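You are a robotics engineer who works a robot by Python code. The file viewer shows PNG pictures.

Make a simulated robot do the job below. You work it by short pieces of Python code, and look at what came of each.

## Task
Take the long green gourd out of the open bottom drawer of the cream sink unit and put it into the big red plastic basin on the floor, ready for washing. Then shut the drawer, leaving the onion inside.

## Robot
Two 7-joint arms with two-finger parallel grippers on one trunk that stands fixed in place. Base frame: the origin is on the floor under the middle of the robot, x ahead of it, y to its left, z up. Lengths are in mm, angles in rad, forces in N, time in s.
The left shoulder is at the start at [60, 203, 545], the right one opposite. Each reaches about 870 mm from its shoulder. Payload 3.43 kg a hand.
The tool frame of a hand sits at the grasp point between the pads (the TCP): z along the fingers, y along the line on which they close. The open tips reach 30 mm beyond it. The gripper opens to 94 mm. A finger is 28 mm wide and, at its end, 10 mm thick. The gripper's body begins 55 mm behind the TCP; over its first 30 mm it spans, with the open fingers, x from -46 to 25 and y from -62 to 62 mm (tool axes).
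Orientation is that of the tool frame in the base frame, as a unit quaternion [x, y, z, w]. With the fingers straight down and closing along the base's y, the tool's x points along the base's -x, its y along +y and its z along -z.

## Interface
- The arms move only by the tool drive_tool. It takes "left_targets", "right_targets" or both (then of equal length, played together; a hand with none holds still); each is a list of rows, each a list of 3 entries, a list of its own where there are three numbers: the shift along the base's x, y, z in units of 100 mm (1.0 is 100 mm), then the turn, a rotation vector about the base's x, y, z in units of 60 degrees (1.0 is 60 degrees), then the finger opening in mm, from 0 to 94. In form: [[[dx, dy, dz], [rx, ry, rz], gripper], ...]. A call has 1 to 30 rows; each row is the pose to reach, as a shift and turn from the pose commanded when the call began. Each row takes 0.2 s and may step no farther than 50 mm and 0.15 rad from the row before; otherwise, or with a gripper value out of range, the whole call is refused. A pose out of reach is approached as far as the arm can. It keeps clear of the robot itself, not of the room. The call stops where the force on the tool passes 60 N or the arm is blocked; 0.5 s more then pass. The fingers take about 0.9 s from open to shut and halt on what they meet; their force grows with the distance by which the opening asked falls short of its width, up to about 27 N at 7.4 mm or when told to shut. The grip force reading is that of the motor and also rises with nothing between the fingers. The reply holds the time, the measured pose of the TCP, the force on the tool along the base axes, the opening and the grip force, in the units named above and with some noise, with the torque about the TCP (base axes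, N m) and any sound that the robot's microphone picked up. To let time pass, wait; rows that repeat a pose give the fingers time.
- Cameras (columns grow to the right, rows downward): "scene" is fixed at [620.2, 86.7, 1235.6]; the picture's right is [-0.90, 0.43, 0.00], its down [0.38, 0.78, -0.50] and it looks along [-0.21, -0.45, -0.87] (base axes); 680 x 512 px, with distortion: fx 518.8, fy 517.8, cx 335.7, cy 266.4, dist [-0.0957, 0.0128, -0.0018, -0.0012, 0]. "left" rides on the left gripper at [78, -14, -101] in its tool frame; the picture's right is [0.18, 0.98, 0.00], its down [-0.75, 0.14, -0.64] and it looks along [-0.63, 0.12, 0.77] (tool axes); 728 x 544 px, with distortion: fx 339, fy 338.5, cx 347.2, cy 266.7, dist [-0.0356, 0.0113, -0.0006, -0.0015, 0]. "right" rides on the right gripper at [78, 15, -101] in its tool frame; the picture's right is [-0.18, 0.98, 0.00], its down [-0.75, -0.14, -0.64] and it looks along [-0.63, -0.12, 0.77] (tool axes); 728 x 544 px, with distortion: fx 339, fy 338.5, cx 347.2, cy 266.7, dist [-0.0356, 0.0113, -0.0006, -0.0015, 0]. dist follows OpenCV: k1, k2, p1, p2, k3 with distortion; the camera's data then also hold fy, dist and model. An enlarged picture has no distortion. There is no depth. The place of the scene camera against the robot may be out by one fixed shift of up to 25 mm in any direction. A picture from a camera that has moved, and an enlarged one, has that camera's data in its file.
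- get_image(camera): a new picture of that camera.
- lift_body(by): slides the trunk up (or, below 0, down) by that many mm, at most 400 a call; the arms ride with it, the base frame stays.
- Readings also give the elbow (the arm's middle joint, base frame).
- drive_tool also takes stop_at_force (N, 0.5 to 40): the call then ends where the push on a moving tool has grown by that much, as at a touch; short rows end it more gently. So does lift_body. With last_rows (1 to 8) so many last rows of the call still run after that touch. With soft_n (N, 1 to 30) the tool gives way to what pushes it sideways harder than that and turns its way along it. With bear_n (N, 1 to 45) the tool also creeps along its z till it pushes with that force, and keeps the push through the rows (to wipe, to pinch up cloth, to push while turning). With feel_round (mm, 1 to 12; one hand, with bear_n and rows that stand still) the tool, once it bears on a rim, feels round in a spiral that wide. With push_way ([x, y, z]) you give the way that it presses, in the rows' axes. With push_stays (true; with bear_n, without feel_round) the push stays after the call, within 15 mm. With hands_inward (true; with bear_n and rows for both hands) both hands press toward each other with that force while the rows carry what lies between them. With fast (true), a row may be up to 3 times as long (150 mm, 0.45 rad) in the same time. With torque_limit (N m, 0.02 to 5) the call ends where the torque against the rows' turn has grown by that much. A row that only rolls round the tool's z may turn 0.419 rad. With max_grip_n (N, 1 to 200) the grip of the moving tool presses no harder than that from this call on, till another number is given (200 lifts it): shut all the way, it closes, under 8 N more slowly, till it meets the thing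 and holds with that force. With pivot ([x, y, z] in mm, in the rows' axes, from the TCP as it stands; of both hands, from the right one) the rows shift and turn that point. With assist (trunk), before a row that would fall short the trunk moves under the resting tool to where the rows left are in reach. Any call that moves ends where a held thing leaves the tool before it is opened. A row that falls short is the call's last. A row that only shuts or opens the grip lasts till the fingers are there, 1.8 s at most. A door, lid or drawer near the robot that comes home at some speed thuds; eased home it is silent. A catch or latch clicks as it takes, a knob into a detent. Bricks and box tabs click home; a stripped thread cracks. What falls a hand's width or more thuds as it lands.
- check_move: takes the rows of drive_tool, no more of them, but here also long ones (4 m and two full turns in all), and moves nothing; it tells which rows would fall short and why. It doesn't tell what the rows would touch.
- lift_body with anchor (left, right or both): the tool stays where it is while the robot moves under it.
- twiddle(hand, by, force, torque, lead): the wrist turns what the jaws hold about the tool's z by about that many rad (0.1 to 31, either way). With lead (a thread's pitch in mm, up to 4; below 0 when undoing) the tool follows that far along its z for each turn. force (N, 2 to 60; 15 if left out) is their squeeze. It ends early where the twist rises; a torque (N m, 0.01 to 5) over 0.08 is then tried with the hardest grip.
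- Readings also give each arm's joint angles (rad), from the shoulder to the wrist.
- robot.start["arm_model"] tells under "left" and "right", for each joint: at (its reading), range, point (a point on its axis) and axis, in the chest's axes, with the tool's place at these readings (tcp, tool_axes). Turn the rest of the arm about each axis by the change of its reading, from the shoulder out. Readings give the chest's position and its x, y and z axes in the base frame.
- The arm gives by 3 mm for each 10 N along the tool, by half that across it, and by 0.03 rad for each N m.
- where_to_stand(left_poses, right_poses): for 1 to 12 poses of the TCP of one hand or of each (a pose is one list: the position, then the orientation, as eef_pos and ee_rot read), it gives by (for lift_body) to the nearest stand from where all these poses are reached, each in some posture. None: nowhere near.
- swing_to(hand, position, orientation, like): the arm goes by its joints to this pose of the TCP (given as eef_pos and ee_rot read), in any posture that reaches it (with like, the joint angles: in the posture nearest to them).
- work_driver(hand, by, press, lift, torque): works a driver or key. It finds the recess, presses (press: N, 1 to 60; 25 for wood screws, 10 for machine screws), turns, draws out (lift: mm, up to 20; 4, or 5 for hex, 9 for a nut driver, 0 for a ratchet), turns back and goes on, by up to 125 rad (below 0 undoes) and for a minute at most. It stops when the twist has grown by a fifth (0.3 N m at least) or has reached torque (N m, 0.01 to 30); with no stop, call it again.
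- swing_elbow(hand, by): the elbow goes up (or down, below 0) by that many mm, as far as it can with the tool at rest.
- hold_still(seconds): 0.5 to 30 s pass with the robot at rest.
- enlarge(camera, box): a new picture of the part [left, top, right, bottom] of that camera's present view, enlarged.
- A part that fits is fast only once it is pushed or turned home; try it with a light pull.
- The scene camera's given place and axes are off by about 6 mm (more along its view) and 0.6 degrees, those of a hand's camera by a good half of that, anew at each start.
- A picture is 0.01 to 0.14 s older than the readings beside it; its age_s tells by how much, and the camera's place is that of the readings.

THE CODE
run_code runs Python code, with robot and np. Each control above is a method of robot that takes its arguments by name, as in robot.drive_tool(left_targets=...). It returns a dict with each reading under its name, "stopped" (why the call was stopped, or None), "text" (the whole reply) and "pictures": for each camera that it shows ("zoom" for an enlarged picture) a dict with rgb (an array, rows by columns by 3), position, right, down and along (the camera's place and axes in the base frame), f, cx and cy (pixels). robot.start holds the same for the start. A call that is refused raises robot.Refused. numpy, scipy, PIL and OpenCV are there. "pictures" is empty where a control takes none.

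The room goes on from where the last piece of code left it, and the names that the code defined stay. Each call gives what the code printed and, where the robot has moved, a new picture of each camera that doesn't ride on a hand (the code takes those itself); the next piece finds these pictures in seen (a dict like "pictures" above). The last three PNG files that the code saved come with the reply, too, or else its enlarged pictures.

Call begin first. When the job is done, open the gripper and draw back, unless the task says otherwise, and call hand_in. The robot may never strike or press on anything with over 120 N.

Request:
begin()

```text
The code runs in /workdir/runs/start0.
t: 0.0
left_eef_pos: [520.1, -20.4, 630.1]
left_ee_rot: [0.001, 1.0, 0.001, -0.002]
left_force: [0.0, 0.1, -0.1]
left_ft_torque: [-0.01, -0.02, 0.01]
left_grip_width: 94.1
left_grip_force: 0.0
left_joint angles: [-0.579, 0.654, 0.024, 1.194, -0.304, 1.497, 0.653]
left_elbow: [259.0, 168.0, 825.6]
right_eef_pos: [425.5, -462.2, 680.8]
right_ee_rot: [0.0, 1.0, 0.001, -0.001]
right_force: [0.0, 0.3, 0.0]
right_ft_torque: [0.01, 0.01, 0.02]
right_grip_width: 94.0
right_grip_force: 0.0
right_joint angles: [-0.052, 0.117, -0.436, 1.346, -0.274, 1.557, -0.393]
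right_elbow: [135.8, -328.8, 855.8]
trunk travel left (down, up): [-100.0, 150.0]
chest position: [1.5, 0.1, 543.1]
chest axes: [[1.0, -0.0002, -0.0023], [0.0002, 1.0, 0.0013], [0.0023, -0.0013, 1.0]]
at 0 s; pictures: scene
```

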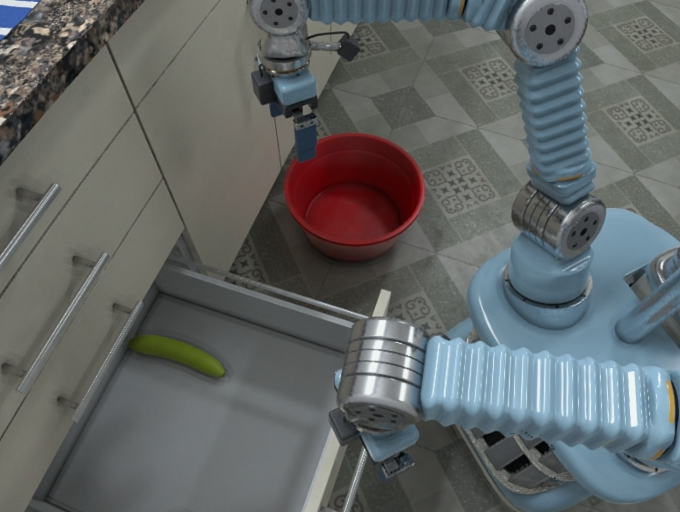

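```python
print(robot.start.keys())
print({k:v for k,v in robot.start.items() if k not in('pictures','text')})
from PIL import Image
P={}
for c in ['left','right']:
    r=robot.get_image(camera=c)
    p=r['pictures'][c]; P[c]=p
    print({k:v for k,v in p.items() if k!='rgb'})
    Image.fromarray(p['rgb']).save(f'{c}.png')
s=robot.start['pictures']['scene']
print({k:v for k,v in s.items() if k!='rgb'})
Image.fromarray(s['rgb']).resize((1360,1024),Image.LANCZOS).save('scene.png')
```

```text
dict_keys(['stopped', 'text', 't', 'left_eef_pos', 'left_ee_rot', 'left_force', 'left_ft_torque', 'left_grip_width', 'left_grip_force', 'left_joint angles', 'left_elbow', 'right_eef_pos', 'right_ee_rot', 'right_force', 'right_ft_torque', 'right_grip_width', 'right_grip_force', 'right_joint angles', 'right_elbow', 'trunk travel left (down, up)', 'chest position', 'chest axes', 'pictures', 'arm_model'])
{'stopped': None, 't': 0.0, 'left_eef_pos': [520.1, -20.4, 630.1], 'left_ee_rot': [0.001, 1.0, 0.001, -0.002], 'left_force': [0.0, 0.1, -0.1], 'left_ft_torque': [-0.01, -0.02, 0.01], 'left_grip_width': 94.1, 'left_grip_force': 0.0, 'left_joint angles': [-0.579, 0.654, 0.024, 1.194, -0.304, 1.497, 0.653], 'left_elbow': [259.0, 168.0, 825.6], 'right_eef_pos': [425.5, -462.2, 680.8], 'right_ee_rot': [0.0, 1.0, 0.001, -0.001], 'right_force': [0.0, 0.3, 0.0], 'right_ft_torque': [0.01, 0.01, 0.02], 'right_grip_width': 94.0, 'right_grip_force': 0.0, 'right_joint angles': [-0.052, 0.117, -0.436, 1.346, -0.274, 1.557, -0.393], 'right_elbow': [135.8, -328.8, 855.8], 'trunk travel left (down, up)': [-100.0, 150.0], 'chest position': [1.5, 0.1, 543.1], 'chest axes': [[1.0, -0.0002, -0.0023], [0.0002, 1.0, 0.0013], [0.0023, -0.0013, 1.0]], 'arm_model': {'left': {'at': [-0.57962, 0.6552, 0.02426, 1.19415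, -0.30299, 1.49819, 0.65328], 'range': [[-2.25147, 2.25147], [-1.46608, 2.05949], [-2.56563, 2.56563], [0.03491, 2.56563], [-2.86234, 2.86234], [-2.00713, 2.00713], [-3.00197, 3.00197]], 'point': [[59.1, 147.8, -151.0], [58.7, 203.5, 0.9], [111.0, 199.4, 89.5], [256.8, 166.4, 281.1], [345.6, 112.1, 309.0], [516.2, -18.6, 294.2], [516.5, -18.7, 224.2]], 'axis': [[-0.0022, 0.3441, 0.9389], [0.5484, 0.7856, -0.2867], [-0.5079, 0.0405, -0.8605], [0.5643, 0.7704, -0.2968], [-0.7921, 0.6066, 0.0686], [0.6081, 0.7939, 0.001], [-0.0036, 0.0016, 1.0]], 'slides': [False, False, False, False, False, False, False], 'tcp': [517.0, -18.9, 89.2], 'tool_axes': [[-1.0, 0.0003, -0.0036], [0.0003, 1.0, -0.0016], [0.0036, -0.0016, -1.0]]}, 'right': {'at': [-0.05184, 0.11711, -0.43633, 1.3453, -0.27419, 1.55631, -0.39305], 'range': [[-2.25147, 2.25147], [-1.46608, 2.05949], [-2.56563, 2.56563], [0.03491, 2.56563], [-2.86234, 2.86234], [-2.00713, 2.00713], [-3.00197, 3.00197]], 'point': [[59.1, -146.8, -150.7], [58.7, -202.1, 1.5], [70.5, -236.5, 97.8], [131.7, -328.2, 314.4], [221.9, -376.3, 348.4], [420.8, -458.9, 346.1], [421.1, -458.9, 276.1]], 'axis': [[0.0022, 0.3417, -0.9398], [-0.0527, 0.9386, 0.3411], [0.1145, -0.3336, 0.9357], [0.3716, 0.8879, 0.2711], [0.9236, -0.3832, -0.0107], [0.3833, 0.9236, 0.0004], [0.0037, -0.0011, -1.0]], 'slides': [False, False, False, False, False, False, False], 'tcp': [421.6, -459.1, 141.1], 'tool_axes': [[-1.0, 0.0003, -0.0037], [0.0003, 1.0, -0.0011], [0.0037, -0.0011, -1.0]]}}}
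{'position': array([441.8, -35.1, 729.9]), 'right': array([-0.1842,  0.9829,  0.001 ]), 'down': array([0.7537, 0.1406, 0.642 ]), 'along': array([ 0.6308,  0.119 , -0.7667]), 'f': 339.0, 'cx': 347.2, 'cy': 266.7, 'fy': 338.5, 'dist': array([-0.0356,  0.0113, -0.0006, -0.0015,  0.    ]), 'model': 'radial', 'age_s': 0.046}
{'position': array([ 347.5, -446.2,  781.6]), 'right': array([1.856e-01, 9.826e-01, 2.000e-04]), 'down': array([ 0.7535, -0.1424,  0.6418]), 'along': array([ 0.6307, -0.119 , -0.7669]), 'f': 339.0, 'cx': 347.2, 'cy': 266.7, 'fy': 338.5, 'dist': array([-0.0356,  0.0113, -0.0006, -0.0015,  0.    ]), 'model': 'radial', 'age_s': 0.043}
{'position': array([ 620.2,   86.7, 1235.6]), 'right': array([-0.9011,  0.4336,  0.    ]), 'down': array([ 0.3767,  0.7829, -0.4951]), 'along': array([-0.2147, -0.4461, -0.8688]), 'f': 518.8, 'cx': 335.7, 'cy': 266.4, 'fy': 517.8, 'dist': array([-0.0957,  0.0128, -0.0018, -0.0012,  0.    ]), 'model': 'radial', 'age_s': 0.037}
at 0 s; pictures: left.png, right.png, scene.png
```

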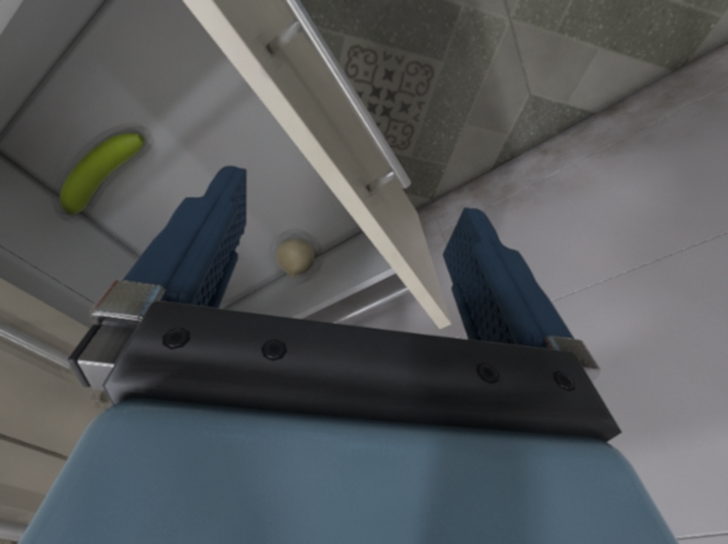

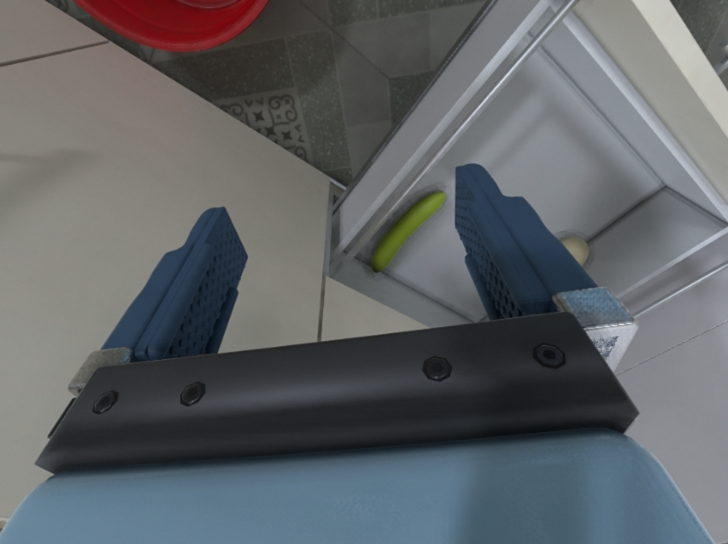

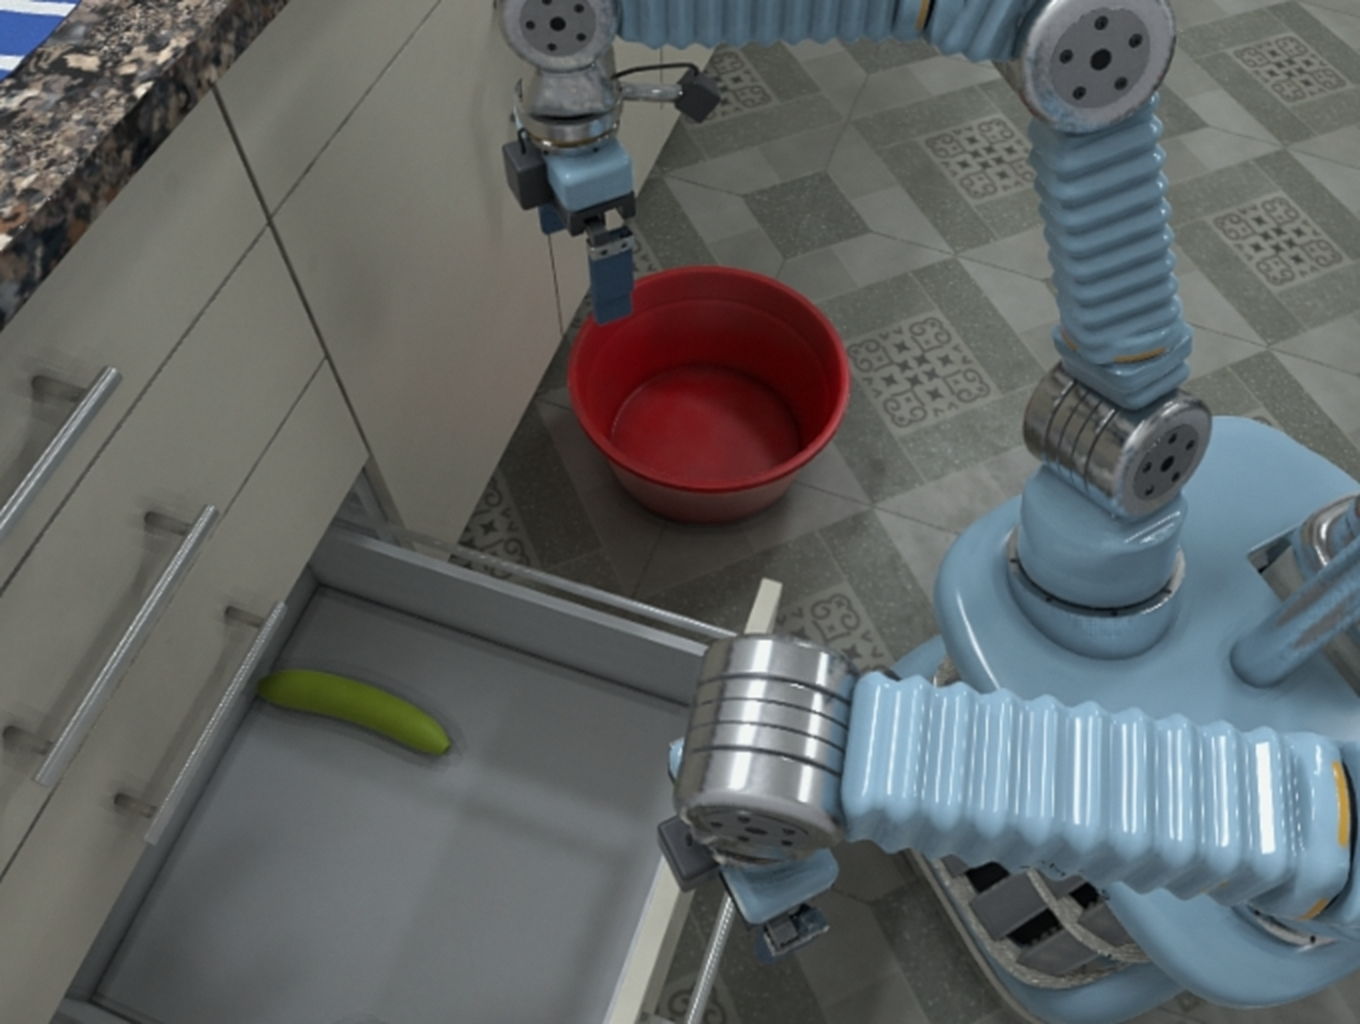

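```python
import cv2
from scipy.spatial.transform import Rotation as Rot
np.set_printoptions(precision=1,suppress=True,linewidth=160)
def ray(p,uv):
    K=np.array([[p['f'],0,p['cx']],[0,p.get('fy',p['f']),p['cy']],[0,0,1]])
    d=np.array(p.get('dist',np.zeros(5)),float)
    n=cv2.undistortPointsIter(np.array([[uv]],float),K,d,None,None,(cv2.TERM_CRITERIA_COUNT,50,0))[0,0]
    v=n[0]*np.array(p['right'])+n[1]*np.array(p['down'])+np.array(p['along'])
    return np.array(p['position'],float),v/np.linalg.norm(v)
def tri(*obs):
    A=np.zeros((3,3));b=np.zeros(3);R=[]
    for p,uv in obs:
        o,v=ray(p,uv);M=np.eye(3)-np.outer(v,v);A+=M;b+=M@o;R.append((o,M))
    x=np.linalg.solve(A,b)
    return x,np.array([np.linalg.norm(M@(x-o)) for o,M in R])
def onz(p,uv,z):
    o,v=ray(p,uv);return o+v*(z-o[2])/v[2]
def proj(p,X):
    X=np.atleast_2d(np.array(X,float))-p['position']
    c=np.stack([X@p['right'],X@p['down'],X@p['along']],1)
    K=np.array([[p['f'],0,p['cx']],[0,p.get('fy',p['f']),p['cy']],[0,0,1]])
    d=np.array(p.get('dist',np.zeros(5)),float)
    return cv2.projectPoints(c,np.zeros(3),np.zeros(3),K,d)[0][:,0]
S0=s;L0=P['left'];R0=P['right']
print('gourd tip',tri((S0,(225,373)),(L0,(143,140)),(R0,(445,196))))
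print('gourd far',tri((S0,(129,344)),(L0,(73,213)),(R0,(377,271))))
print('onion',tri((L0,(295,256)),(R0,(571,250))))
print('front top corner right',[onz(S0,(386,290),z) for z in (250,300,350,400)])
print('front top corner left',[onz(L0,(445,326),z) for z in (250,300,350,400)])
print('basin bottom',onz(S0,(353,214),5))
print('basin rim',[[onz(S0,uv,z) for uv in [(285,190),(424,190),(355,133),(355,245)]] for z in (100,150,200)])
for c,b in [('scene',(100,230,440,512)),('scene',(250,110,460,280))]:
    r=robot.enlarge(camera=c,box=list(b))
```

```text
gourd tip (array([ 684.2, -317.4,  197.5]), array([3. , 1.5, 4.4]))
gourd far (array([ 850.1, -470.7,  195.3]), array([3.9, 2.7, 4.1]))
onion (array([855.1, -59. , 217.3]), array([0.4, 0.4]))
front top corner right [array([ 305.1, -320.4,  250. ]), array([ 321.1, -299.8,  300. ]), array([ 337.1, -279.1,  350. ]), array([ 353. , -258.5,  400. ])]
front top corner left [array([963.4, 280. , 250. ]), array([909.1, 247.1, 300. ]), array([854.7, 214.3, 350. ]), array([800.4, 181.5, 400. ])]
basin bottom [ 194.9 -681.3    5. ]
basin rim [[array([ 360.2, -775.8,  100. ]), array([  13.9, -609.9,  100. ]), array([  89.6, -883.3,  100. ]), array([ 267.1, -532.2,  100. ])], [array([ 371.6, -737.8,  150. ]), array([  40.6, -579.2,  150. ]), array([ 113. , -840.6,  150. ]), array([ 282.6, -504.9,  150. ])], [array([ 383.1, -699.9,  200. ]), array([  67.3, -548.5,  200. ]), array([ 136.3, -797.9,  200. ]), array([ 298.2, -477.7,  200. ])]]
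at 0 s; pictures: 004_zoom.png, 005_zoom.png
```

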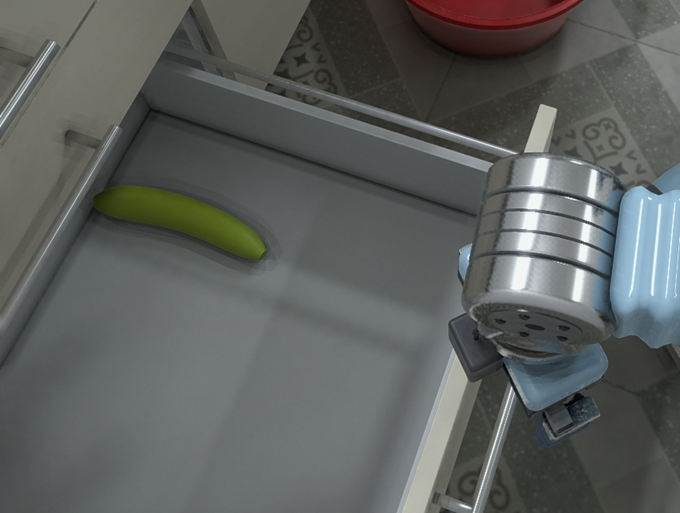

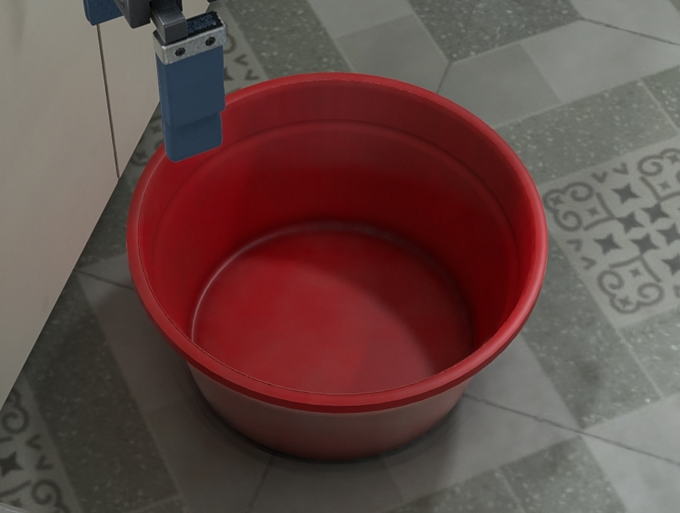

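```python
print('onion in scene',proj(S0,[855,-59,217]))
z=178
print('back right floor',onz(S0,(160,292),z),'back left',onz(S0,(46,499),z),'L',onz(L0,(0,152),z),'R front-left',onz(R0,(665,186),z),'R front right',onz(R0,(533,38),z))
for c,b in [('left',(0,0,480,360)),('right',(300,0,728,340))]:
    r=robot.enlarge(camera=c,box=list(b)); P[c+'z']=r['pictures']['zoom']
    print({k:v for k,v in r['pictures']['zoom'].items() if k!='rgb'})
```

```text
onion in scene [[182.6 531.8]]
back right floor [ 753.4 -570.3  178. ] back left [1093.  -229.1  178. ] L [ 755.5 -569.3  178. ] R front-left [756.4 118.4 178. ] R front right [ 454.7 -181.2  178. ]
{'position': array([441.8, -35.1, 729.9]), 'right': array([-0.2,  1. ,  0. ]), 'down': array([0.8, 0.1, 0.6]), 'along': array([ 0.6,  0.1, -0.8]), 'f': 498.6, 'cx': 524.7, 'cy': 401.7, 'age_s': 0.046}
{'position': array([ 347.5, -446.2,  781.6]), 'right': array([0.2, 1. , 0. ]), 'down': array([ 0.8, -0.1,  0.6]), 'along': array([ 0.6, -0.1, -0.8]), 'f': 524.9, 'cx': 116.8, 'cy': 424.9, 'age_s': 0.043}
at 0 s; pictures: 006_zoom.png, 007_zoom.png
```

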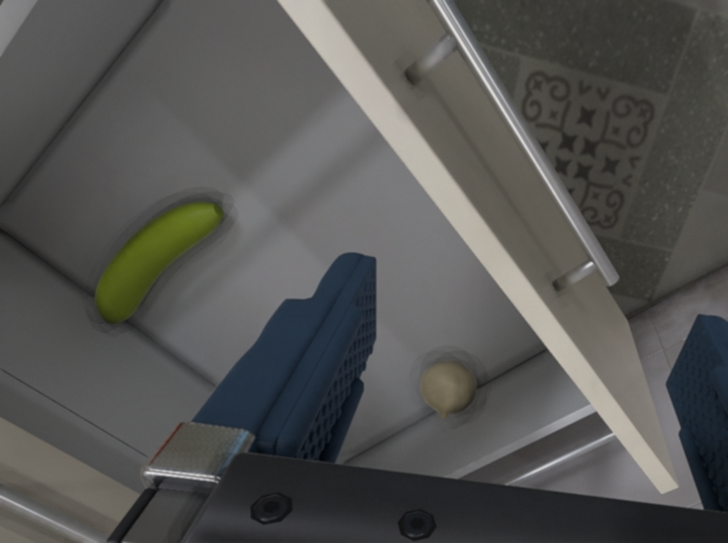

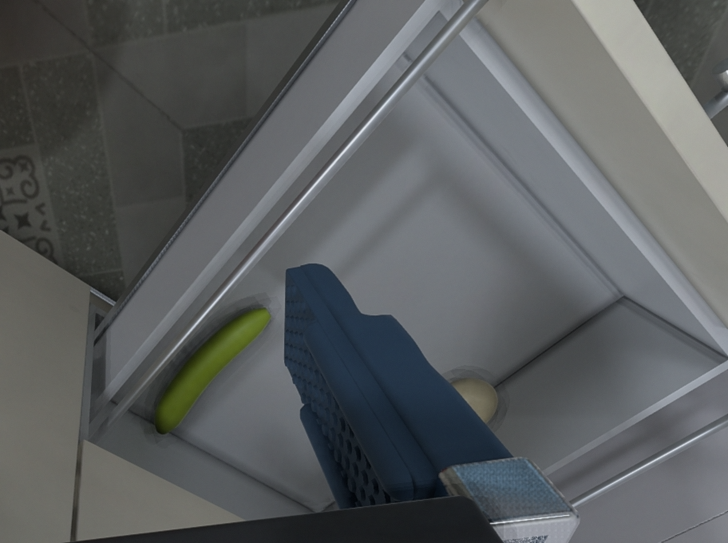

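```python
A=np.array([-1,1,0])/2**.5; B=np.array([1,1,0])/2**.5; Z=np.array([0,0,1.])
def ab(p): p=np.array(p); return np.array([p@A,p@B,p[2]])
def xyz(a,b,z): return a*A+b*B+z*Z
def onplane(p,uv,n,d):
    o,v=ray(p,uv);return o+v*(d-o@n)/(v@n)
x,e=tri((S0,(184,230)),(R0,(326,275)));print('face corner',x,e,ab(x))
af=ab(x)[0]
for n,uv in dict(gap1=(163,179),gap2=(135,109),gap3=(107,43),h3post=(115,306),h3post2=(60,401),h2post=(76,260),h2post2=(5,369),h1post=(20,194),doorbot=(228,270),doorbot2=(281,167)).items():
    print(n,ab(onplane(S0,uv,A,af)))
for da in (25,35,45):
  print(da,[ab(onplane(S0,uv,A,af+da)) for uv in [(141,302),(75,421),(106,254),(22,390),(56,186)]])
# drawer front
Lz=P['leftz']
for zz in (380,400,420,440):
    print(zz,ab(onz(S0,(381,289),zz)),ab(onz(S0,(391,292),zz)),ab(onz(Lz,(663,492),zz)),ab(onz(Lz,(678,488),zz)),ab(onz(Lz,(279,0),zz)),ab(onz(Lz,(315,0),zz)))
```

```text
face corner [ 645.7 -529.6  425.5] [4.5 4.5] [-831.1   82.1  425.5]
gap1 [-831.1   75.7  564.5]
gap2 [-831.1   71.   716.6]
gap3 [-831.1   71.   828.3]
h3post [-831.1  285.   486.1]
h3post2 [-831.1  451.5  483.4]
h2post [-831.1  284.9  633.6]
h2post2 [-831.1  452.2  632.9]
h1post [-831.1  286.   783.4]
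doorbot [-831.1    2.4  130.4]
doorbot2 [-831.1 -340.4  134.4]
25 [array([-806.1,  257.2,  464.4]), array([-806.1,  468.1,  459.7]), array([-806.1,  256.5,  618.8]), array([-806.1,  465.9,  615.4]), array([-806.1,  257.3,  773.3])]
35 [array([-796.1,  262.9,  482.4]), array([-796.1,  468.8,  477.8]), array([-796.1,  262.2,  633.2]), array([-796.1,  466.7,  629.9]), array([-796.1,  262.9,  784.1])]
45 [array([-786.1,  268.6,  500.4]), array([-786.1,  469.6,  495.9]), array([-786.1,  267.9,  647.5]), array([-786.1,  467.5,  644.4]), array([-786.1,  268.6,  794.9])]
380 [-443.1   57.6  380. ] [-423.8   57.4  380. ] [-451.   718.9  380. ] [-435.   721.9  380. ] [-451.4  217.4  380. ] [-435.2  228.5  380. ]
400 [-441.6   67.9  400. ] [-422.7   67.8  400. ] [-444.5  694.2  400. ] [-429.5  697.   400. ] [-444.9  221.4  400. ] [-429.6  231.9  400. ]
420 [-440.    78.2  420. ] [-421.6   78.1  420. ] [-438.   669.6  420. ] [-423.9  672.2  420. ] [-438.4  225.4  420. ] [-424.   235.3  420. ]
440 [-438.5   88.6  440. ] [-420.5   88.5  440. ] [-431.5  644.9  440. ] [-418.3  647.4  440. ] [-431.9  229.4  440. ] [-418.4  238.6  440. ]
at 0 s; pictures: none, as the robot has not moved
```

```python
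print('wall',ab(onz(L0,(418,207),0)),ab(onz(L0,(720,53),0)))
def ori(lean_deg,yaw_deg=0):
    # tool x towards +A (camera away from cabinet), fingers lean toward cabinet
    t=np.radians(lean_deg)
    z=-Z*np.cos(t)-A*np.sin(t); y=B; x=np.cross(y,z)
    return Rot.from_euler('z',yaw_deg,degrees=True)*Rot.from_matrix(np.stack([x,y,z],1))
last=dict(robot.start)
def upd(r):
    global last
    last.update({k:v for k,v in r.items() if k!='pictures'}); return r
def pose(h): return np.array(last[h+'_eef_pos']),Rot.from_quat(last[h+'_ee_rot'])
def mkrows(h,p,R,g,step=35,rstep=0.11,ease=True,n=None):
    p0,R0_=pose(h); d=np.array(p)-p0; rv=(R*R0_.inv()).as_rotvec() if R is not None else np.zeros(3)
    k=1.3 if ease else 1
    if n is None: n=int(max(2 if ease else 1,np.ceil(k*np.linalg.norm(d)/step),np.ceil(k*np.linalg.norm(rv)/rstep)))
    rows=[]
    for i in range(1,n+1):
        t=i/n
        if ease: t=0.5*t+0.5*(3*t*t-2*t**3)
        rows.append([(d*t/100).tolist(),(rv*t/(np.pi/3)).tolist(),float(g)])
    return rows
def show(r,h):
    p=np.array(r[h+'_eef_pos'])
    print(h,'t',r['t'],'stop',r['stopped'],'pos',p,'ab',ab(p),'q',r[h+'_ee_rot'],'F',r[h+'_force'],'T',r[h+'_ft_torque'],'w',r[h+'_grip_width'],'gf',r[h+'_grip_force'],'elbow',r[h+'_elbow'],'J',r[h+'_joint angles'])
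    ex=[l for l in r['text'].split('\n') if not l.startswith(('left_','right_','t:','chest','trunk'))]
    if ex: print('  ',ex)
def move(h,p,R=None,g=94,step=35,rstep=0.11,ease=True,**kw):
    rows=mkrows(h,p,R,g,step,rstep,ease)
    assert len(rows)<=30,len(rows)
    r=upd(robot.drive_tool(**{h+'_targets':rows},**kw)); show(r,h); return r
def chk(h,wps):
    p0,R0_=pose(h)
    rows=[[((np.array(p)-p0)/100).tolist(),((R*R0_.inv()).as_rotvec()/(np.pi/3)).tolist(),94] for p,R in wps]
    print(robot.check_move(**{h+'_targets':rows})['text'])
def snap(c,name=None):
    p=robot.get_image(camera=c)['pictures'][c]; Image.fromarray(p['rgb']).save((name or c)+'.png'); return p
chk('right',[(xyz(-640,200,600),ori(10)),(xyz(-660,255,400),ori(25)),(xyz(-770,255,300),ori(25)),(xyz(-810,255,212),ori(25))])
def PP(p,R): return list(map(float,p))+R.as_quat().tolist()
for poses in ([PP(xyz(-810,255,212),ori(25))],[PP([200,-675,45],ori(0))],[PP(xyz(-800,300,370),ori(70))]):
    print(robot.where_to_stand(right_poses=poses)['text'])
print([onz(S0,uv,3) for uv in [(306,214),(400,214),(352,182)]])
```

```text
wall [-430.3  732.7    0. ] [192.3 757.3   0. ]
every row is in reach
by: None
by: -100.0
by: -100.0
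[array([ 317.2, -741.7,    3. ]), array([  70.8, -623.4,    3. ]), array([ 143.7, -789.7,    3. ])]
at 0 s; pictures: scene
```

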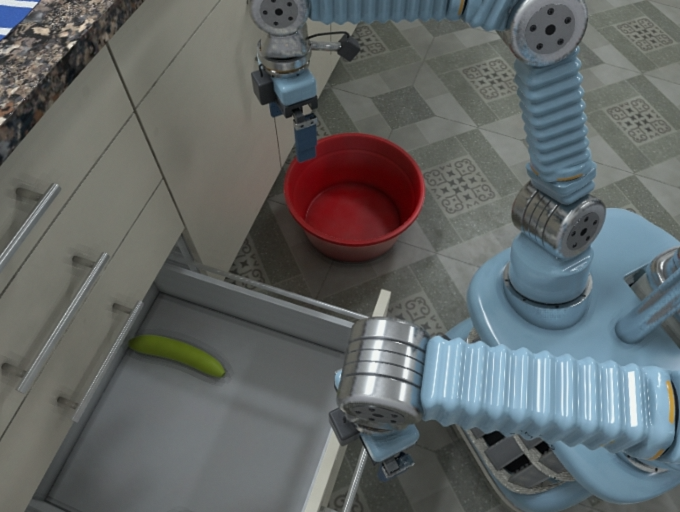

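```python
for lean in (0,15,25,35,45):
    print(lean,[robot.where_to_stand(right_poses=[PP(xyz(a,255,212),ori(lean))])['text'] for a in (-760,-790,-810)])
r=move('left',[430,200,680])
L1=snap('left')
```

```text
0 ['by: None', 'by: None', 'by: None']
15 ['by: None', 'by: None', 'by: None']
25 ['by: -100.0', 'by: -100.0', 'by: None']
35 ['by: -100.0', 'by: -100.0', 'by: -100.0']
45 ['by: -100.0', 'by: -100.0', 'by: -100.0']
left t 3.0 stop None pos [430.4 200.1 681. ] ab [-162.8  445.8  681. ] q [0.001, 1.0, 0.001, -0.002] F [0.1, -0.8, -0.3] T [0.03, -0.03, 0.02] w 94.1 gf 0.2 elbow [122.3, 296.0, 870.8] J [-0.37, 0.096, -0.061, 1.642, -0.328, 1.517, 0.344]
   ["left joints allow a turn about the tool's z of: [3.316, -2.618]"]
at 3 s; pictures: scene, left.png
```

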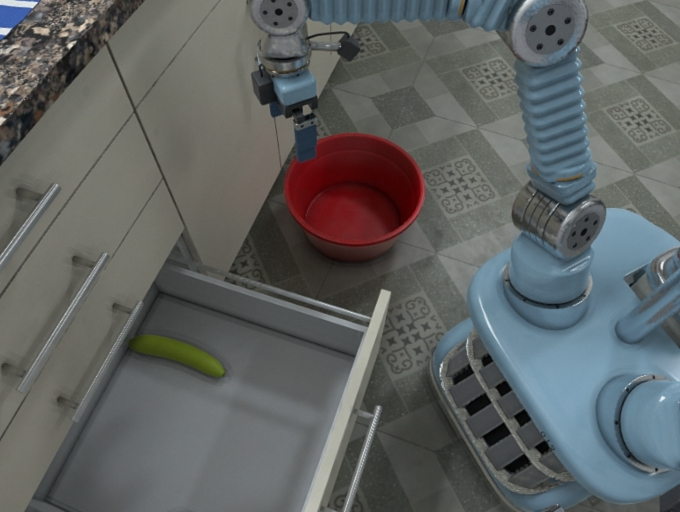

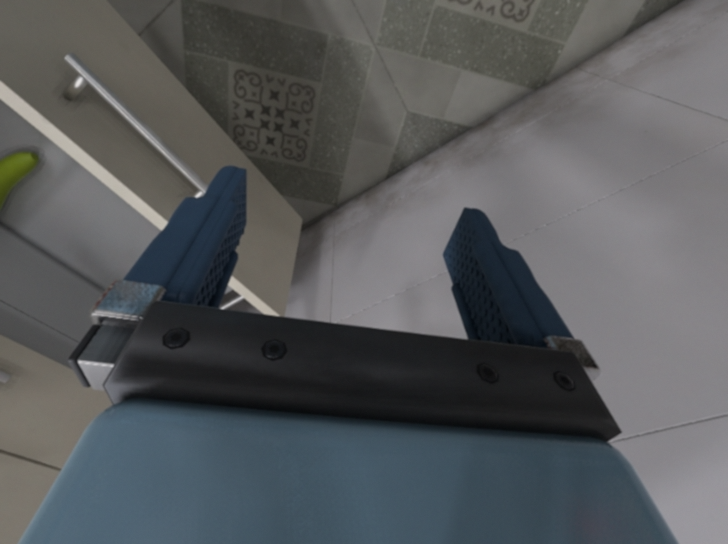

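```python
r=upd(robot.lift_body(by=-100)); show(r,'right'); show(r,'left')
r=move('right',xyz(-620,250,560),ori(0))
R1=snap('right')
```

```text
right t 4.9 stop None pos [ 424.7 -460.6  581.7] ab [-626.   -25.4  581.7] q [0.0, 1.0, 0.001, -0.001] F [-0.2, 0.0, 0.1] T [-0.02, -0.02, -0.01] w 94.0 gf 0.1 elbow [133.8, -329.3, 758.3] J [-0.042, 0.119, -0.426, 1.342, -0.274, 1.559, -0.393]
left t 4.9 stop None pos [429.4 200.3 581. ] ab [-162.   445.3  581. ] q [0.001, 1.0, 0.001, -0.002] F [0.7, 0.0, -0.5] T [0.02, 0.02, 0.01] w 94.1 gf 0.1 elbow [125.8, 297.8, 769.6] J [-0.37, 0.094, -0.061, 1.644, -0.328, 1.517, 0.346]
right t 8.3 stop None pos [ 616.6 -260.9  560.6] ab [-620.5  251.5  560.6] q [0.385, 0.923, -0.001, 0.001] F [0.1, 0.3, 0.4] T [0.03, 0.0, 0.0] w 94.0 gf 0.0 elbow [306.2, -237.7, 683.9] J [-0.251, 0.719, -0.391, 0.717, -0.099, 1.724, 0.724]
   ["right joints allow a turn about the tool's z of: [2.443, -3.84]"]
at 8 s; pictures: scene, right.png
```

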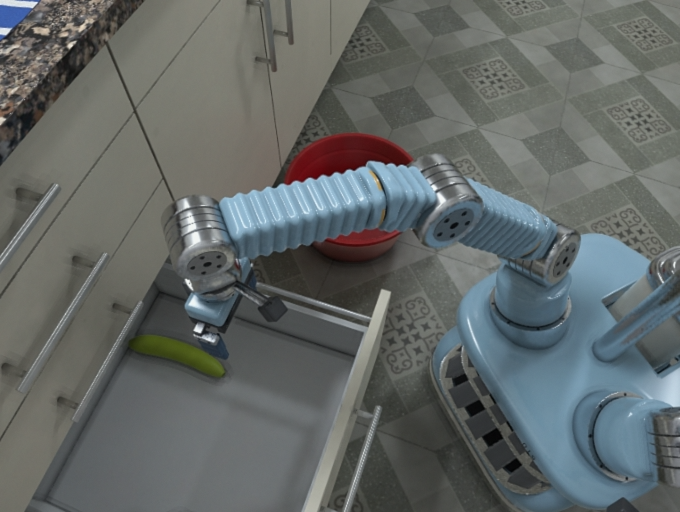

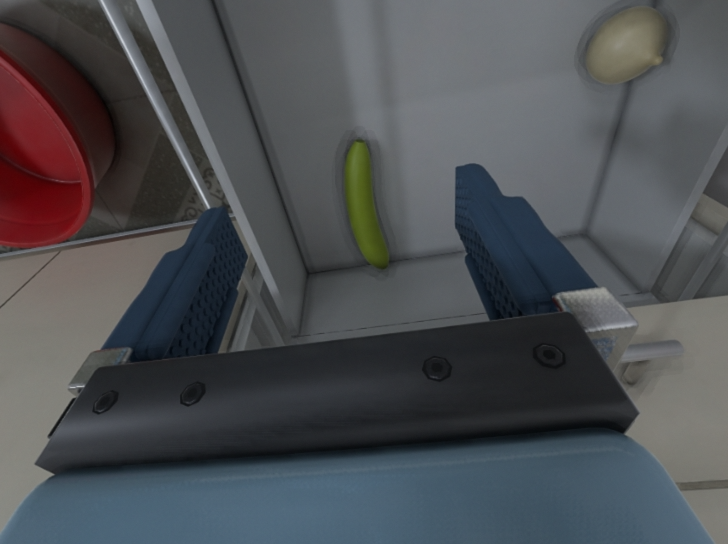

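```python
S1=seen['scene']
print('tip',ab(tri((L0,(143,140)),(R0,(445,196)),(R1,(360,141)))[0]),'far',ab(tri((L0,(73,213)),(R0,(377,271)),(R1,(383,267)))[0]))
print('back right corner',[ (ab(x),e) for x,e in [tri((L0,(0,152)),(R1,(308,273)),(S0,(160,292)))]])
print('back left corner',[ (ab(x),e) for x,e in [tri((R1,(586,234)),(S0,(46,499)))]])
print('rail',[ab(onplane(S1,uv,B,120)) for uv in [(230,275),(368,319)]],'side top',[ab(onplane(S1,uv,B,125)) for uv in [(200,279),(360,327)]])
AM=robot.start['arm_model']
def fk(h,q,chest=None):
    m=AM[h]; R=np.eye(3); t=np.zeros(3); pts=[]
    for i in range(7):
        p=R@np.array(m['point'][i])+t; ax=R@np.array(m['axis'][i]); ax/=np.linalg.norm(ax); pts.append(p)
        Q=Rot.from_rotvec(ax*(q[i]-m['at'][i])).as_matrix()
        R=Q@R; t=Q@(t-p)+p
    tcp=R@np.array(m['tcp'])+t; T=R@np.array(m['tool_axes']).T
    c=np.array(last['chest position']) if chest is None else np.array(chest)
    return np.array(pts)+c,tcp+c,T
pts,tcp,T=fk('right',last['right_joint angles']); print(pts,tcp,T,last['chest position'])
from scipy.optimize import least_squares
def ik(h,p,R,q0,chest=None,q2=None):
    lo,hi=np.array(AM[h]['range']).T
    def f(q):
        pts,t,T=fk(h,q,chest)
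        e=[*(t-p),*(200*Rot.from_matrix(T@R.as_matrix().T).as_rotvec()),*(1*(q-q0))]
        if q2 is not None: e.append(100*(q[2]-q2))
        return np.array(e)
    s=least_squares(f,np.clip(q0,lo+1e-3,hi-1e-3),bounds=(lo,hi)); return s.x,np.linalg.norm(s.fun[:6])
def boxd(p,lo,hi): q=ab(p); return np.linalg.norm(np.maximum(np.maximum(np.array(lo)-q,q-np.array(hi)),0))
def clear(pts):
    seg=np.concatenate([np.linspace(pts[i],pts[i+1],15) for i in range(1,6)])
    return min(boxd(p,(-441,75,130),(-421,672,425)) for p in seg), min(boxd(p,(-900,105,130),(-421,130,370)) for p in seg), min(boxd(p,(-1500,-900,425),(-790,900,900)) for p in seg)
q0=np.array(last['right_joint angles'])
for cz in (443,493,543):
  for lean in (20,30,40):
    for a in (-790,-815):
      q,e=ik('right',xyz(a,250,212),ori(lean),q0,[1.5,0,cz],-0.4)
      pts,_,_=fk('right',q,[1.5,0,cz]); print(cz,lean,a,round(e,1),np.round(q,2).tolist(),ab(pts[3]),np.array(clear(pts)))
```

```text
tip [-707.1  256.8  200. ] far [-929.5  262.   203.3]
back right corner [(array([-934.4,  126.4,  181.7]), array([ 6.1, 10.2,  4.1]))]
back left corner [(array([-933.6,  609.2,  185.3]), array([2.5, 2.5]))]
rail [array([-723.4,  120. ,  372.4]), array([-448.2,  120. ,  372.2])] side top [array([-798.7,  125. ,  318.5]), array([-460.3,  125. ,  336.9])]
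[[  59.5 -147.3  292.3]
 [  59.1 -202.6  444.5]
 [ 124.6 -213.3  523.2]
 [ 305.6 -237.2  683.6]
 [ 399.6 -246.6  735.4]
 [ 611.9 -260.2  769.3]
 [ 612.2 -260.3  699.3]] [ 612.8 -260.8  564.3] [[-0.7  0.7  0. ]
 [ 0.7  0.7 -0. ]
 [-0.   0.  -1. ]] [0.4, -0.5, 443.0]
443 20 -790 0.0 [0.08, 1.22, -0.4, 0.76, -0.21, 0.83, 0.71] [-467.    87.8  511.4] [ 80.2 106.7  72.8]
443 20 -815 0.0 [0.16, 1.37, -0.4, 0.4, -0.16, 1.01, 0.63] [-477.1   84.1  453.9] [31.6 85.9 49.5]
443 30 -790 0.0 [0.02, 1.15, -0.4, 1.0, -0.51, 0.58, 0.99] [-455.8   91.5  540.7] [103.8 105.7 106.4]
443 30 -815 0.0 [0.07, 1.23, -0.4, 0.81, -0.42, 0.66, 0.88] [-465.6   89.7  512. ] [80.3 99.8 84.8]
443 40 -790 0.0 [-0.02, 1.13, -0.4, 1.15, -1.01, 0.45, 1.49] [-447.5   96.6  552.6] [113.7 100.  136.9]
443 40 -815 0.0 [0.02, 1.18, -0.4, 1.01, -0.86, 0.48, 1.31] [-456.9   94.6  531. ] [ 95.8  95.8 117.7]
493 20 -790 0.0 [0.11, 1.33, -0.4, 0.7, -0.21, 0.79, 0.72] [-471.    91.2  525. ] [ 98.5 110.3  72.8]
493 20 -815 1.6 [0.22, 1.53, -0.4, 0.22, -0.15, 1.02, 0.64] [-475.4   81.2  448.2] [32.2 81.1 51.2]
493 30 -790 0.0 [0.05, 1.25, -0.4, 0.94, -0.53, 0.54, 1.03] [-461.7   97.5  555.1] [123.2 109.1 106.4]
493 30 -815 0.0 [0.11, 1.33, -0.4, 0.74, -0.42, 0.62, 0.9] [-469.7   93.3  524.2] [ 97.6 103.2  84.8]
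493 40 -790 0.0 [0.01, 1.23, -0.4, 1.09, -1.08, 0.42, 1.59] [-454.1  104.3  565.9] [128.7 103.3 136.8]
493 40 -815 0.0 [0.06, 1.29, -0.4, 0.94, -0.91, 0.45, 1.38] [-462.2  100.1  543.2] [113.3  99.3 117.7]
543 20 -790 0.0 [0.16, 1.46, -0.4, 0.57, -0.2, 0.78, 0.72] [-472.    91.3  527.3] [105.2 110.8  72.8]
543 20 -815 8.0 [0.24, 1.6, -0.4, 0.22, -0.16, 0.93, 0.65] [-471.6   78.5  471.7] [54.  90.7 57.9]
543 30 -790 0.0 [0.09, 1.37, -0.4, 0.85, -0.54, 0.51, 1.06] [-465.2  101.   562.9] [136.1 110.7 106.4]
543 30 -815 0.0 [0.15, 1.46, -0.4, 0.61, -0.42, 0.62, 0.91] [-470.5   93.5  525.8] [103.7 103.6  84.8]
543 40 -790 0.1 [0.05, 1.35, -0.4, 1.0, -1.13, 0.4, 1.65] [-458.3  109.1  573.5] [135.3 105.4 136.8]
543 40 -815 0.0 [0.1, 1.41, -0.4, 0.83, -0.93, 0.44, 1.42] [-464.7  102.5  548.3] [121.7 100.8 117.7]
at 8 s; pictures: none, as the robot has not moved
```

```python
r=upd(robot.lift_body(by=50)); show(r,'right')
r=move('right',xyz(-690,250,430),ori(30))
pts,_,_=fk('right',last['right_joint angles']); print(clear(pts))
R2=snap('right')
```

```text
right t 9.6 stop None pos [ 614.7 -260.9  610.1] ab [-619.1  250.2  610.1] q [0.385, 0.923, -0.001, 0.001] F [-0.8, 0.6, -0.7] T [0.02, -0.01, 0.02] w 94.0 gf 0.1 elbow [305.5, -238.4, 733.9] J [-0.262, 0.719, -0.421, 0.723, -0.08, 1.721, 0.717]
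right t 11.5 stop None pos [ 664.6 -311.1  431. ] ab [-689.9  250.   431. ] q [0.366, 0.894, -0.098, 0.239] F [0.0, -0.7, 0.5] T [-0.02, 0.01, -0.01] w 94.0 gf 0.0 elbow [298.0, -202.8, 740.6] J [-0.412, 0.742, -0.641, 1.445, -0.433, 0.668, 1.0]
   ["right joints allow a turn about the tool's z of: [2.967, -4.363]"]
(np.float64(219.90746664702317), np.float64(217.82044480060824), np.float64(169.98283596232363))
at 12 s; pictures: scene, right.png
```

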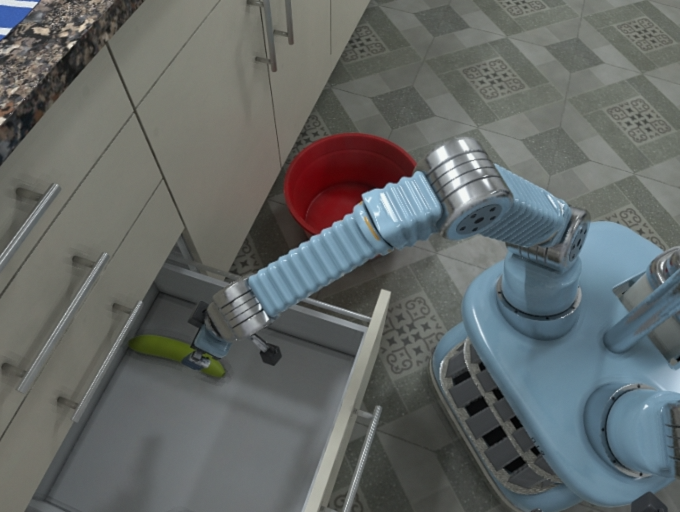

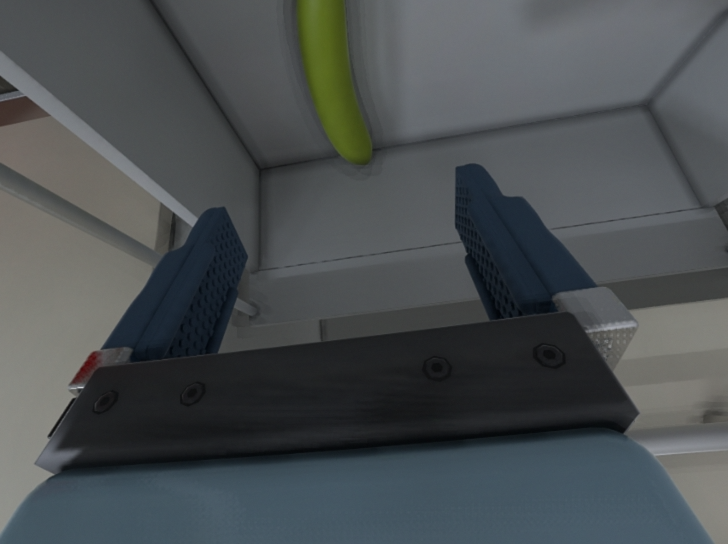

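```python
def gmask(p):
    h=cv2.cvtColor(p['rgb'],cv2.COLOR_RGB2HSV); m=((h[...,0]>28)&(h[...,0]<50)&(h[...,1]>120)&(h[...,2]>35)).astype(np.uint8)
    n,l,st,_=cv2.connectedComponentsWithStats(m); return l==1+np.argmax(st[1:,4])
def gline(p,z=200,step=12):
    m=gmask(p); ys=np.where(m.any(1))[0]
    for y in range(ys[0]+2,ys[-1],step):
        xs=np.where(m[y])[0]; l=ab(onz(p,(xs[0]-.5,y),z)); rr=ab(onz(p,(xs[-1]+.5,y),z)); print(y,(l+rr)/2,round(np.linalg.norm(l-rr),1))
gline(R1);print();gline(R2,step=15)
for uv1,uv2 in [((308,273),(260,169)),((586,234),(646,103))]:
    x,e=tri((R1,uv1),(R2,uv2));print(ab(x),e)
r=move('right',xyz(-765,245,290),ori(30),g=80)
pts,_,_=fk('right',last['right_joint angles']); print(clear(pts))
R3=snap('right');gline(R3,step=20)
```

```text
143 [-706.5  250.1  200. ] 13.6
155 [-723.   246.6  200. ] 29.3
167 [-740.3  243.   200. ] 34.2
179 [-758.4  239.8  200. ] 38.0
191 [-777.8  238.   200. ] 38.9
203 [-798.1  236.1  200. ] 39.9
215 [-819.7  235.7  200. ] 40.9
227 [-843.1  238.4  200. ] 42.0
239 [-867.8  241.3  200. ] 43.2
251 [-894.   245.2  200. ] 42.7
263 [-921.8  249.3  200. ] 28.2

2 [-735.6  243.7  200. ] 34.4
17 [-746.6  241.5  200. ] 36.5
32 [-758.5  239.7  200. ] 38.0
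47 [-771.6  238.   200. ] 38.8
62 [-785.9  236.7  200. ] 40.6
77 [-801.8  236.1  200. ] 40.7
92 [-819.4  236.   200. ] 41.8
107 [-839.2  237.4  200. ] 44.1
122 [-861.3  239.6  200. ] 45.6
137 [-886.3  243.1  200. ] 47.3
152 [-914.6  247.   200. ] 39.2
[-932.8  116.3  185.8] [0.7 0.7]
[-940.3  613.2  179.9] [0.8 0.8]
right t 13.4 stop None pos [ 714.2 -367.3  289.1] ab [-764.7  245.3  289.1] q [0.37, 0.892, -0.101, 0.239] F [-0.2, -0.4, 0.0] T [-0.01, -0.01, -0.01] w 80.0 gf 0.0 elbow [373.6, -231.8, 632.5] J [-0.129, 1.063, -0.562, 1.187, -0.368, 0.515, 0.951]
   ["right joints allow a turn about the tool's z of: [2.793, -4.363]"]
(np.float64(180.02196193278073), np.float64(122.07791624005739), np.float64(95.77328722642757))
2 [-728.   245.2  200. ] 32.9
22 [-735.2  243.7  200. ] 35.4
42 [-743.3  242.2  200. ] 37.0
62 [-752.4  240.5  200. ] 38.8
82 [-762.7  239.   200. ] 39.9
102 [-774.4  237.3  200. ] 41.1
122 [-788.1  236.2  200. ] 42.1
142 [-803.9  235.2  200. ] 42.6
162 [-822.9  235.2  200. ] 44.6
182 [-845.8  235.9  200. ] 47.1
202 [-874.3  239.1  200. ] 50.3
222 [-909.9  243.4  200. ] 50.0
242 [-954.4  245.6  200. ] 16.4
at 13 s; pictures: scene, right.png
```

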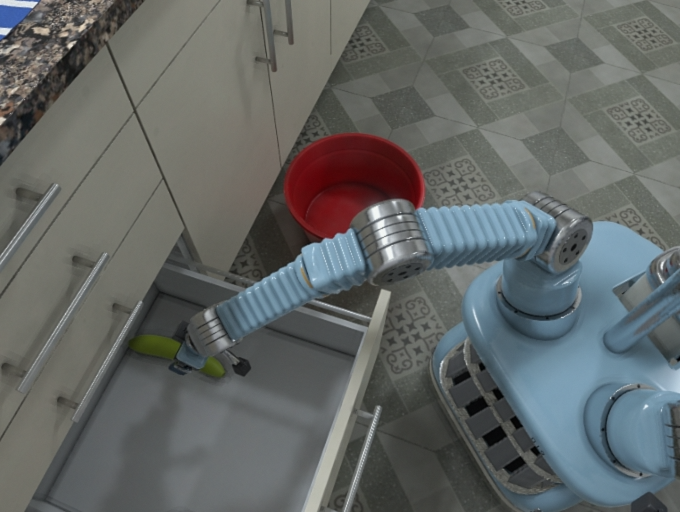

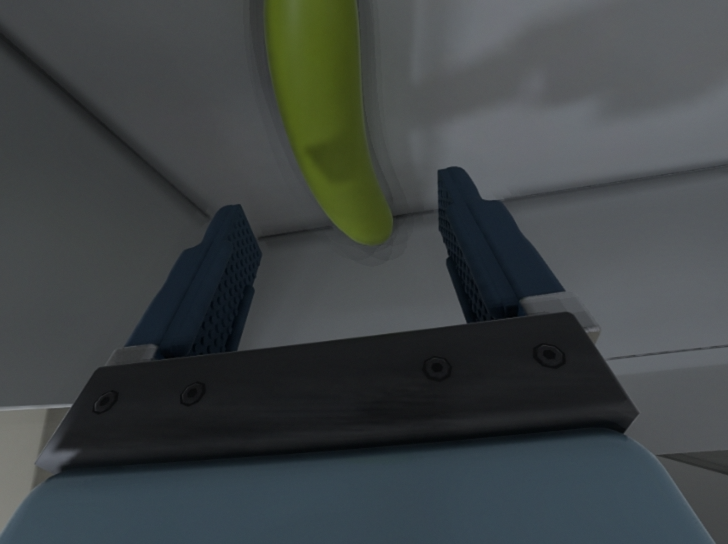

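```python
r=move('right',xyz(-797,236,250),ori(30),g=80,step=20)
r=move('right',xyz(-808,236,219),ori(30),g=80,step=8,stop_at_force=5)
pts,_,_=fk('right',last['right_joint angles']); print(clear(pts))
R4=snap('right')
r=robot.enlarge(camera='scene',box=[100,230,420,470])
Image.fromarray(r['pictures']['zoom']['rgb']).save('z.png')
```

```text
right t 14.6 stop None pos [ 729.8 -396.5  249.8] ab [-796.4  235.7  249.8] q [0.37, 0.892, -0.101, 0.239] F [0.7, -0.2, 0.1] T [0.0, -0.03, 0.05] w 80.0 gf 0.1 elbow [389.9, -253.1, 584.0] J [-0.007, 1.173, -0.513, 1.011, -0.347, 0.531, 0.894]
   ["right joints allow a turn about the tool's z of: [2.793, -4.189]"]
right t 16.7 stop None pos [ 738.9 -405.2  219.7] ab [-809.   236.   219.7] q [0.371, 0.892, -0.096, 0.238] F [-0.1, -0.2, -1.0] T [0.01, 0.04, -0.04] w 80.0 gf 0.1 elbow [397.2, -261.4, 555.9] J [0.054, 1.258, -0.489, 0.895, -0.333, 0.541, 0.873]
   ["right joints allow a turn about the tool's z of: [2.618, -4.189]"]
(np.float64(123.6841604168995), np.float64(105.05276185192702), np.float64(83.69518260314722))
at 17 s; pictures: scene, right.png, z.png
```

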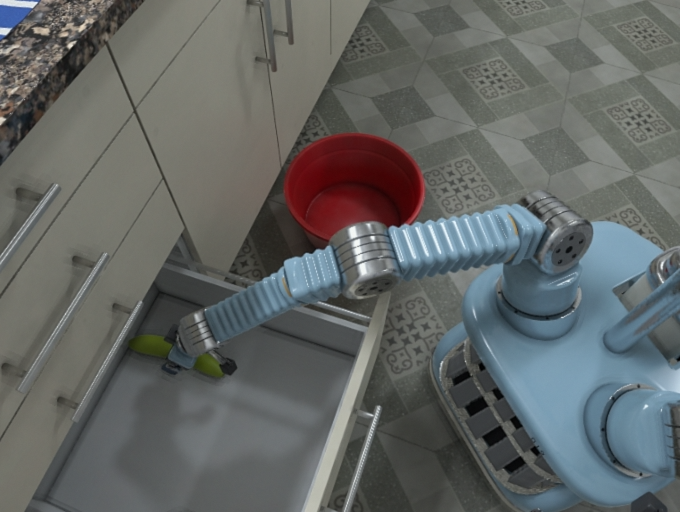

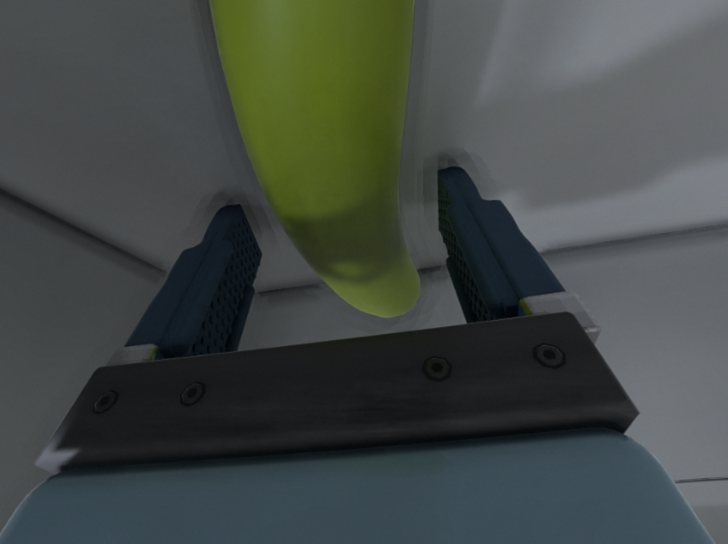

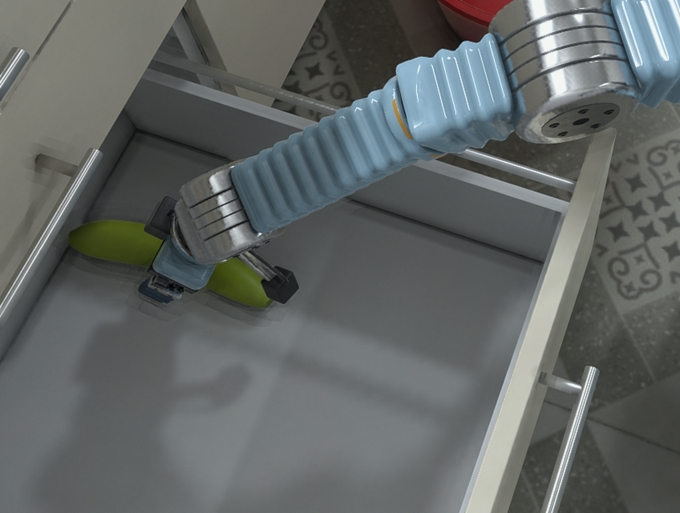

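```python
r=move('right',xyz(-809,236,216.5),ori(30),g=80,step=2,stop_at_force=3)
def grip(h,g,n=3,**kw):
    r=upd(robot.drive_tool(**{h+'_targets':[[[0,0,0],[0,0,0],g]]*n},**kw)); show(r,h); return r
if r['stopped'] is None:
    r=grip('right',0,max_grip_n=22)
    R5=snap('right','grip')
    if 30<r['right_grip_width']<50:
        r=move('right',xyz(-797,236,245),ori(30),g=0,step=8)
        r=upd(robot.hold_still(seconds=0.6)); show(r,'right')
        R6=snap('right')
```

```text
right t 17.9 stop stopped in row 3 (right hand): the force on the tool changed by as much as was asked; the commanded pose now lies on the row's line, as far along as the tool got pos [ 739.  -405.7  219.1] ab [-809.4  235.7  219.1] q [0.371, 0.892, -0.101, 0.238] F [-0.2, 0.5, -1.1] T [0.04, 0.0, -0.03] w 80.0 gf 0.1 elbow [393.0, -261.9, 555.1] J [0.052, 1.265, -0.494, 0.888, -0.335, 0.546, 0.876]
   ["right joints allow a turn about the tool's z of: [2.618, -4.189]", "stopped in row 3 (right hand): the force on the tool changed by as much as was asked; the commanded pose now lies on the row's line, as far along as the tool got"]
at 18 s; pictures: scene
```

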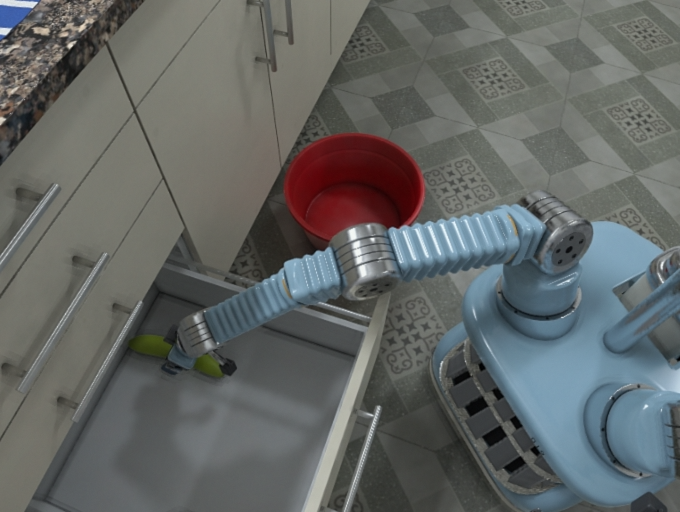

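```python
r=move('right',xyz(-809,236,220.5),ori(30),g=80,step=2)
r=grip('right',0,max_grip_n=22)
R5=snap('right','grip')
if 30<r['right_grip_width']<50:
    r=move('right',xyz(-797,236,248),ori(30),g=0,step=8)
    r=upd(robot.hold_still(seconds=0.6)); show(r,'right')
    R6=snap('right')
```

```text
right t 18.8 stop None pos [ 739.1 -404.5  219.6] ab [-808.6  236.6  219.6] q [0.367, 0.893, -0.095, 0.242] F [0.0, -0.9, -0.5] T [-0.02, 0.0, -0.02] w 80.0 gf 0.1 elbow [393.1, -264.2, 551.0] J [0.049, 1.255, -0.492, 0.909, -0.337, 0.524, 0.873]
   ["right joints allow a turn about the tool's z of: [2.618, -4.189]"]
right t 20.5 stop None pos [ 739.  -404.6  220. ] ab [-808.6  236.5  220. ] q [0.367, 0.893, -0.097, 0.241] F [1.4, 0.4, 2.7] T [-0.02, -0.05, -0.02] w 40.6 gf 19.9 elbow [393.1, -264.2, 551.0] J [0.051, 1.255, -0.49, 0.906, -0.337, 0.529, 0.869]
   ["right joints allow a turn about the tool's z of: [2.618, -4.189]"]
right t 22.0 stop None pos [ 729.6 -397.6  246.8] ab [-797.1  234.8  246.8] q [0.371, 0.892, -0.097, 0.238] F [0.3, 0.8, -2.8] T [0.01, -0.01, -0.03] w 40.5 gf 19.6 elbow [387.6, -258.8, 584.3] J [-0.003, 1.173, -0.511, 1.014, -0.34, 0.525, 0.887]
   ["right joints allow a turn about the tool's z of: [2.793, -4.189]"]
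right t 22.6 stop None pos [ 729.6 -397.6  246.8] ab [-797.1  234.8  246.8] q [0.371, 0.892, -0.097, 0.238] F [0.2, -0.5, -1.2] T [-0.01, 0.02, -0.01] w 40.5 gf 19.4 elbow [387.6, -258.8, 584.3] J [-0.003, 1.173, -0.511, 1.014, -0.34, 0.525, 0.887]
at 23 s; pictures: scene, grip.png, right.png
```

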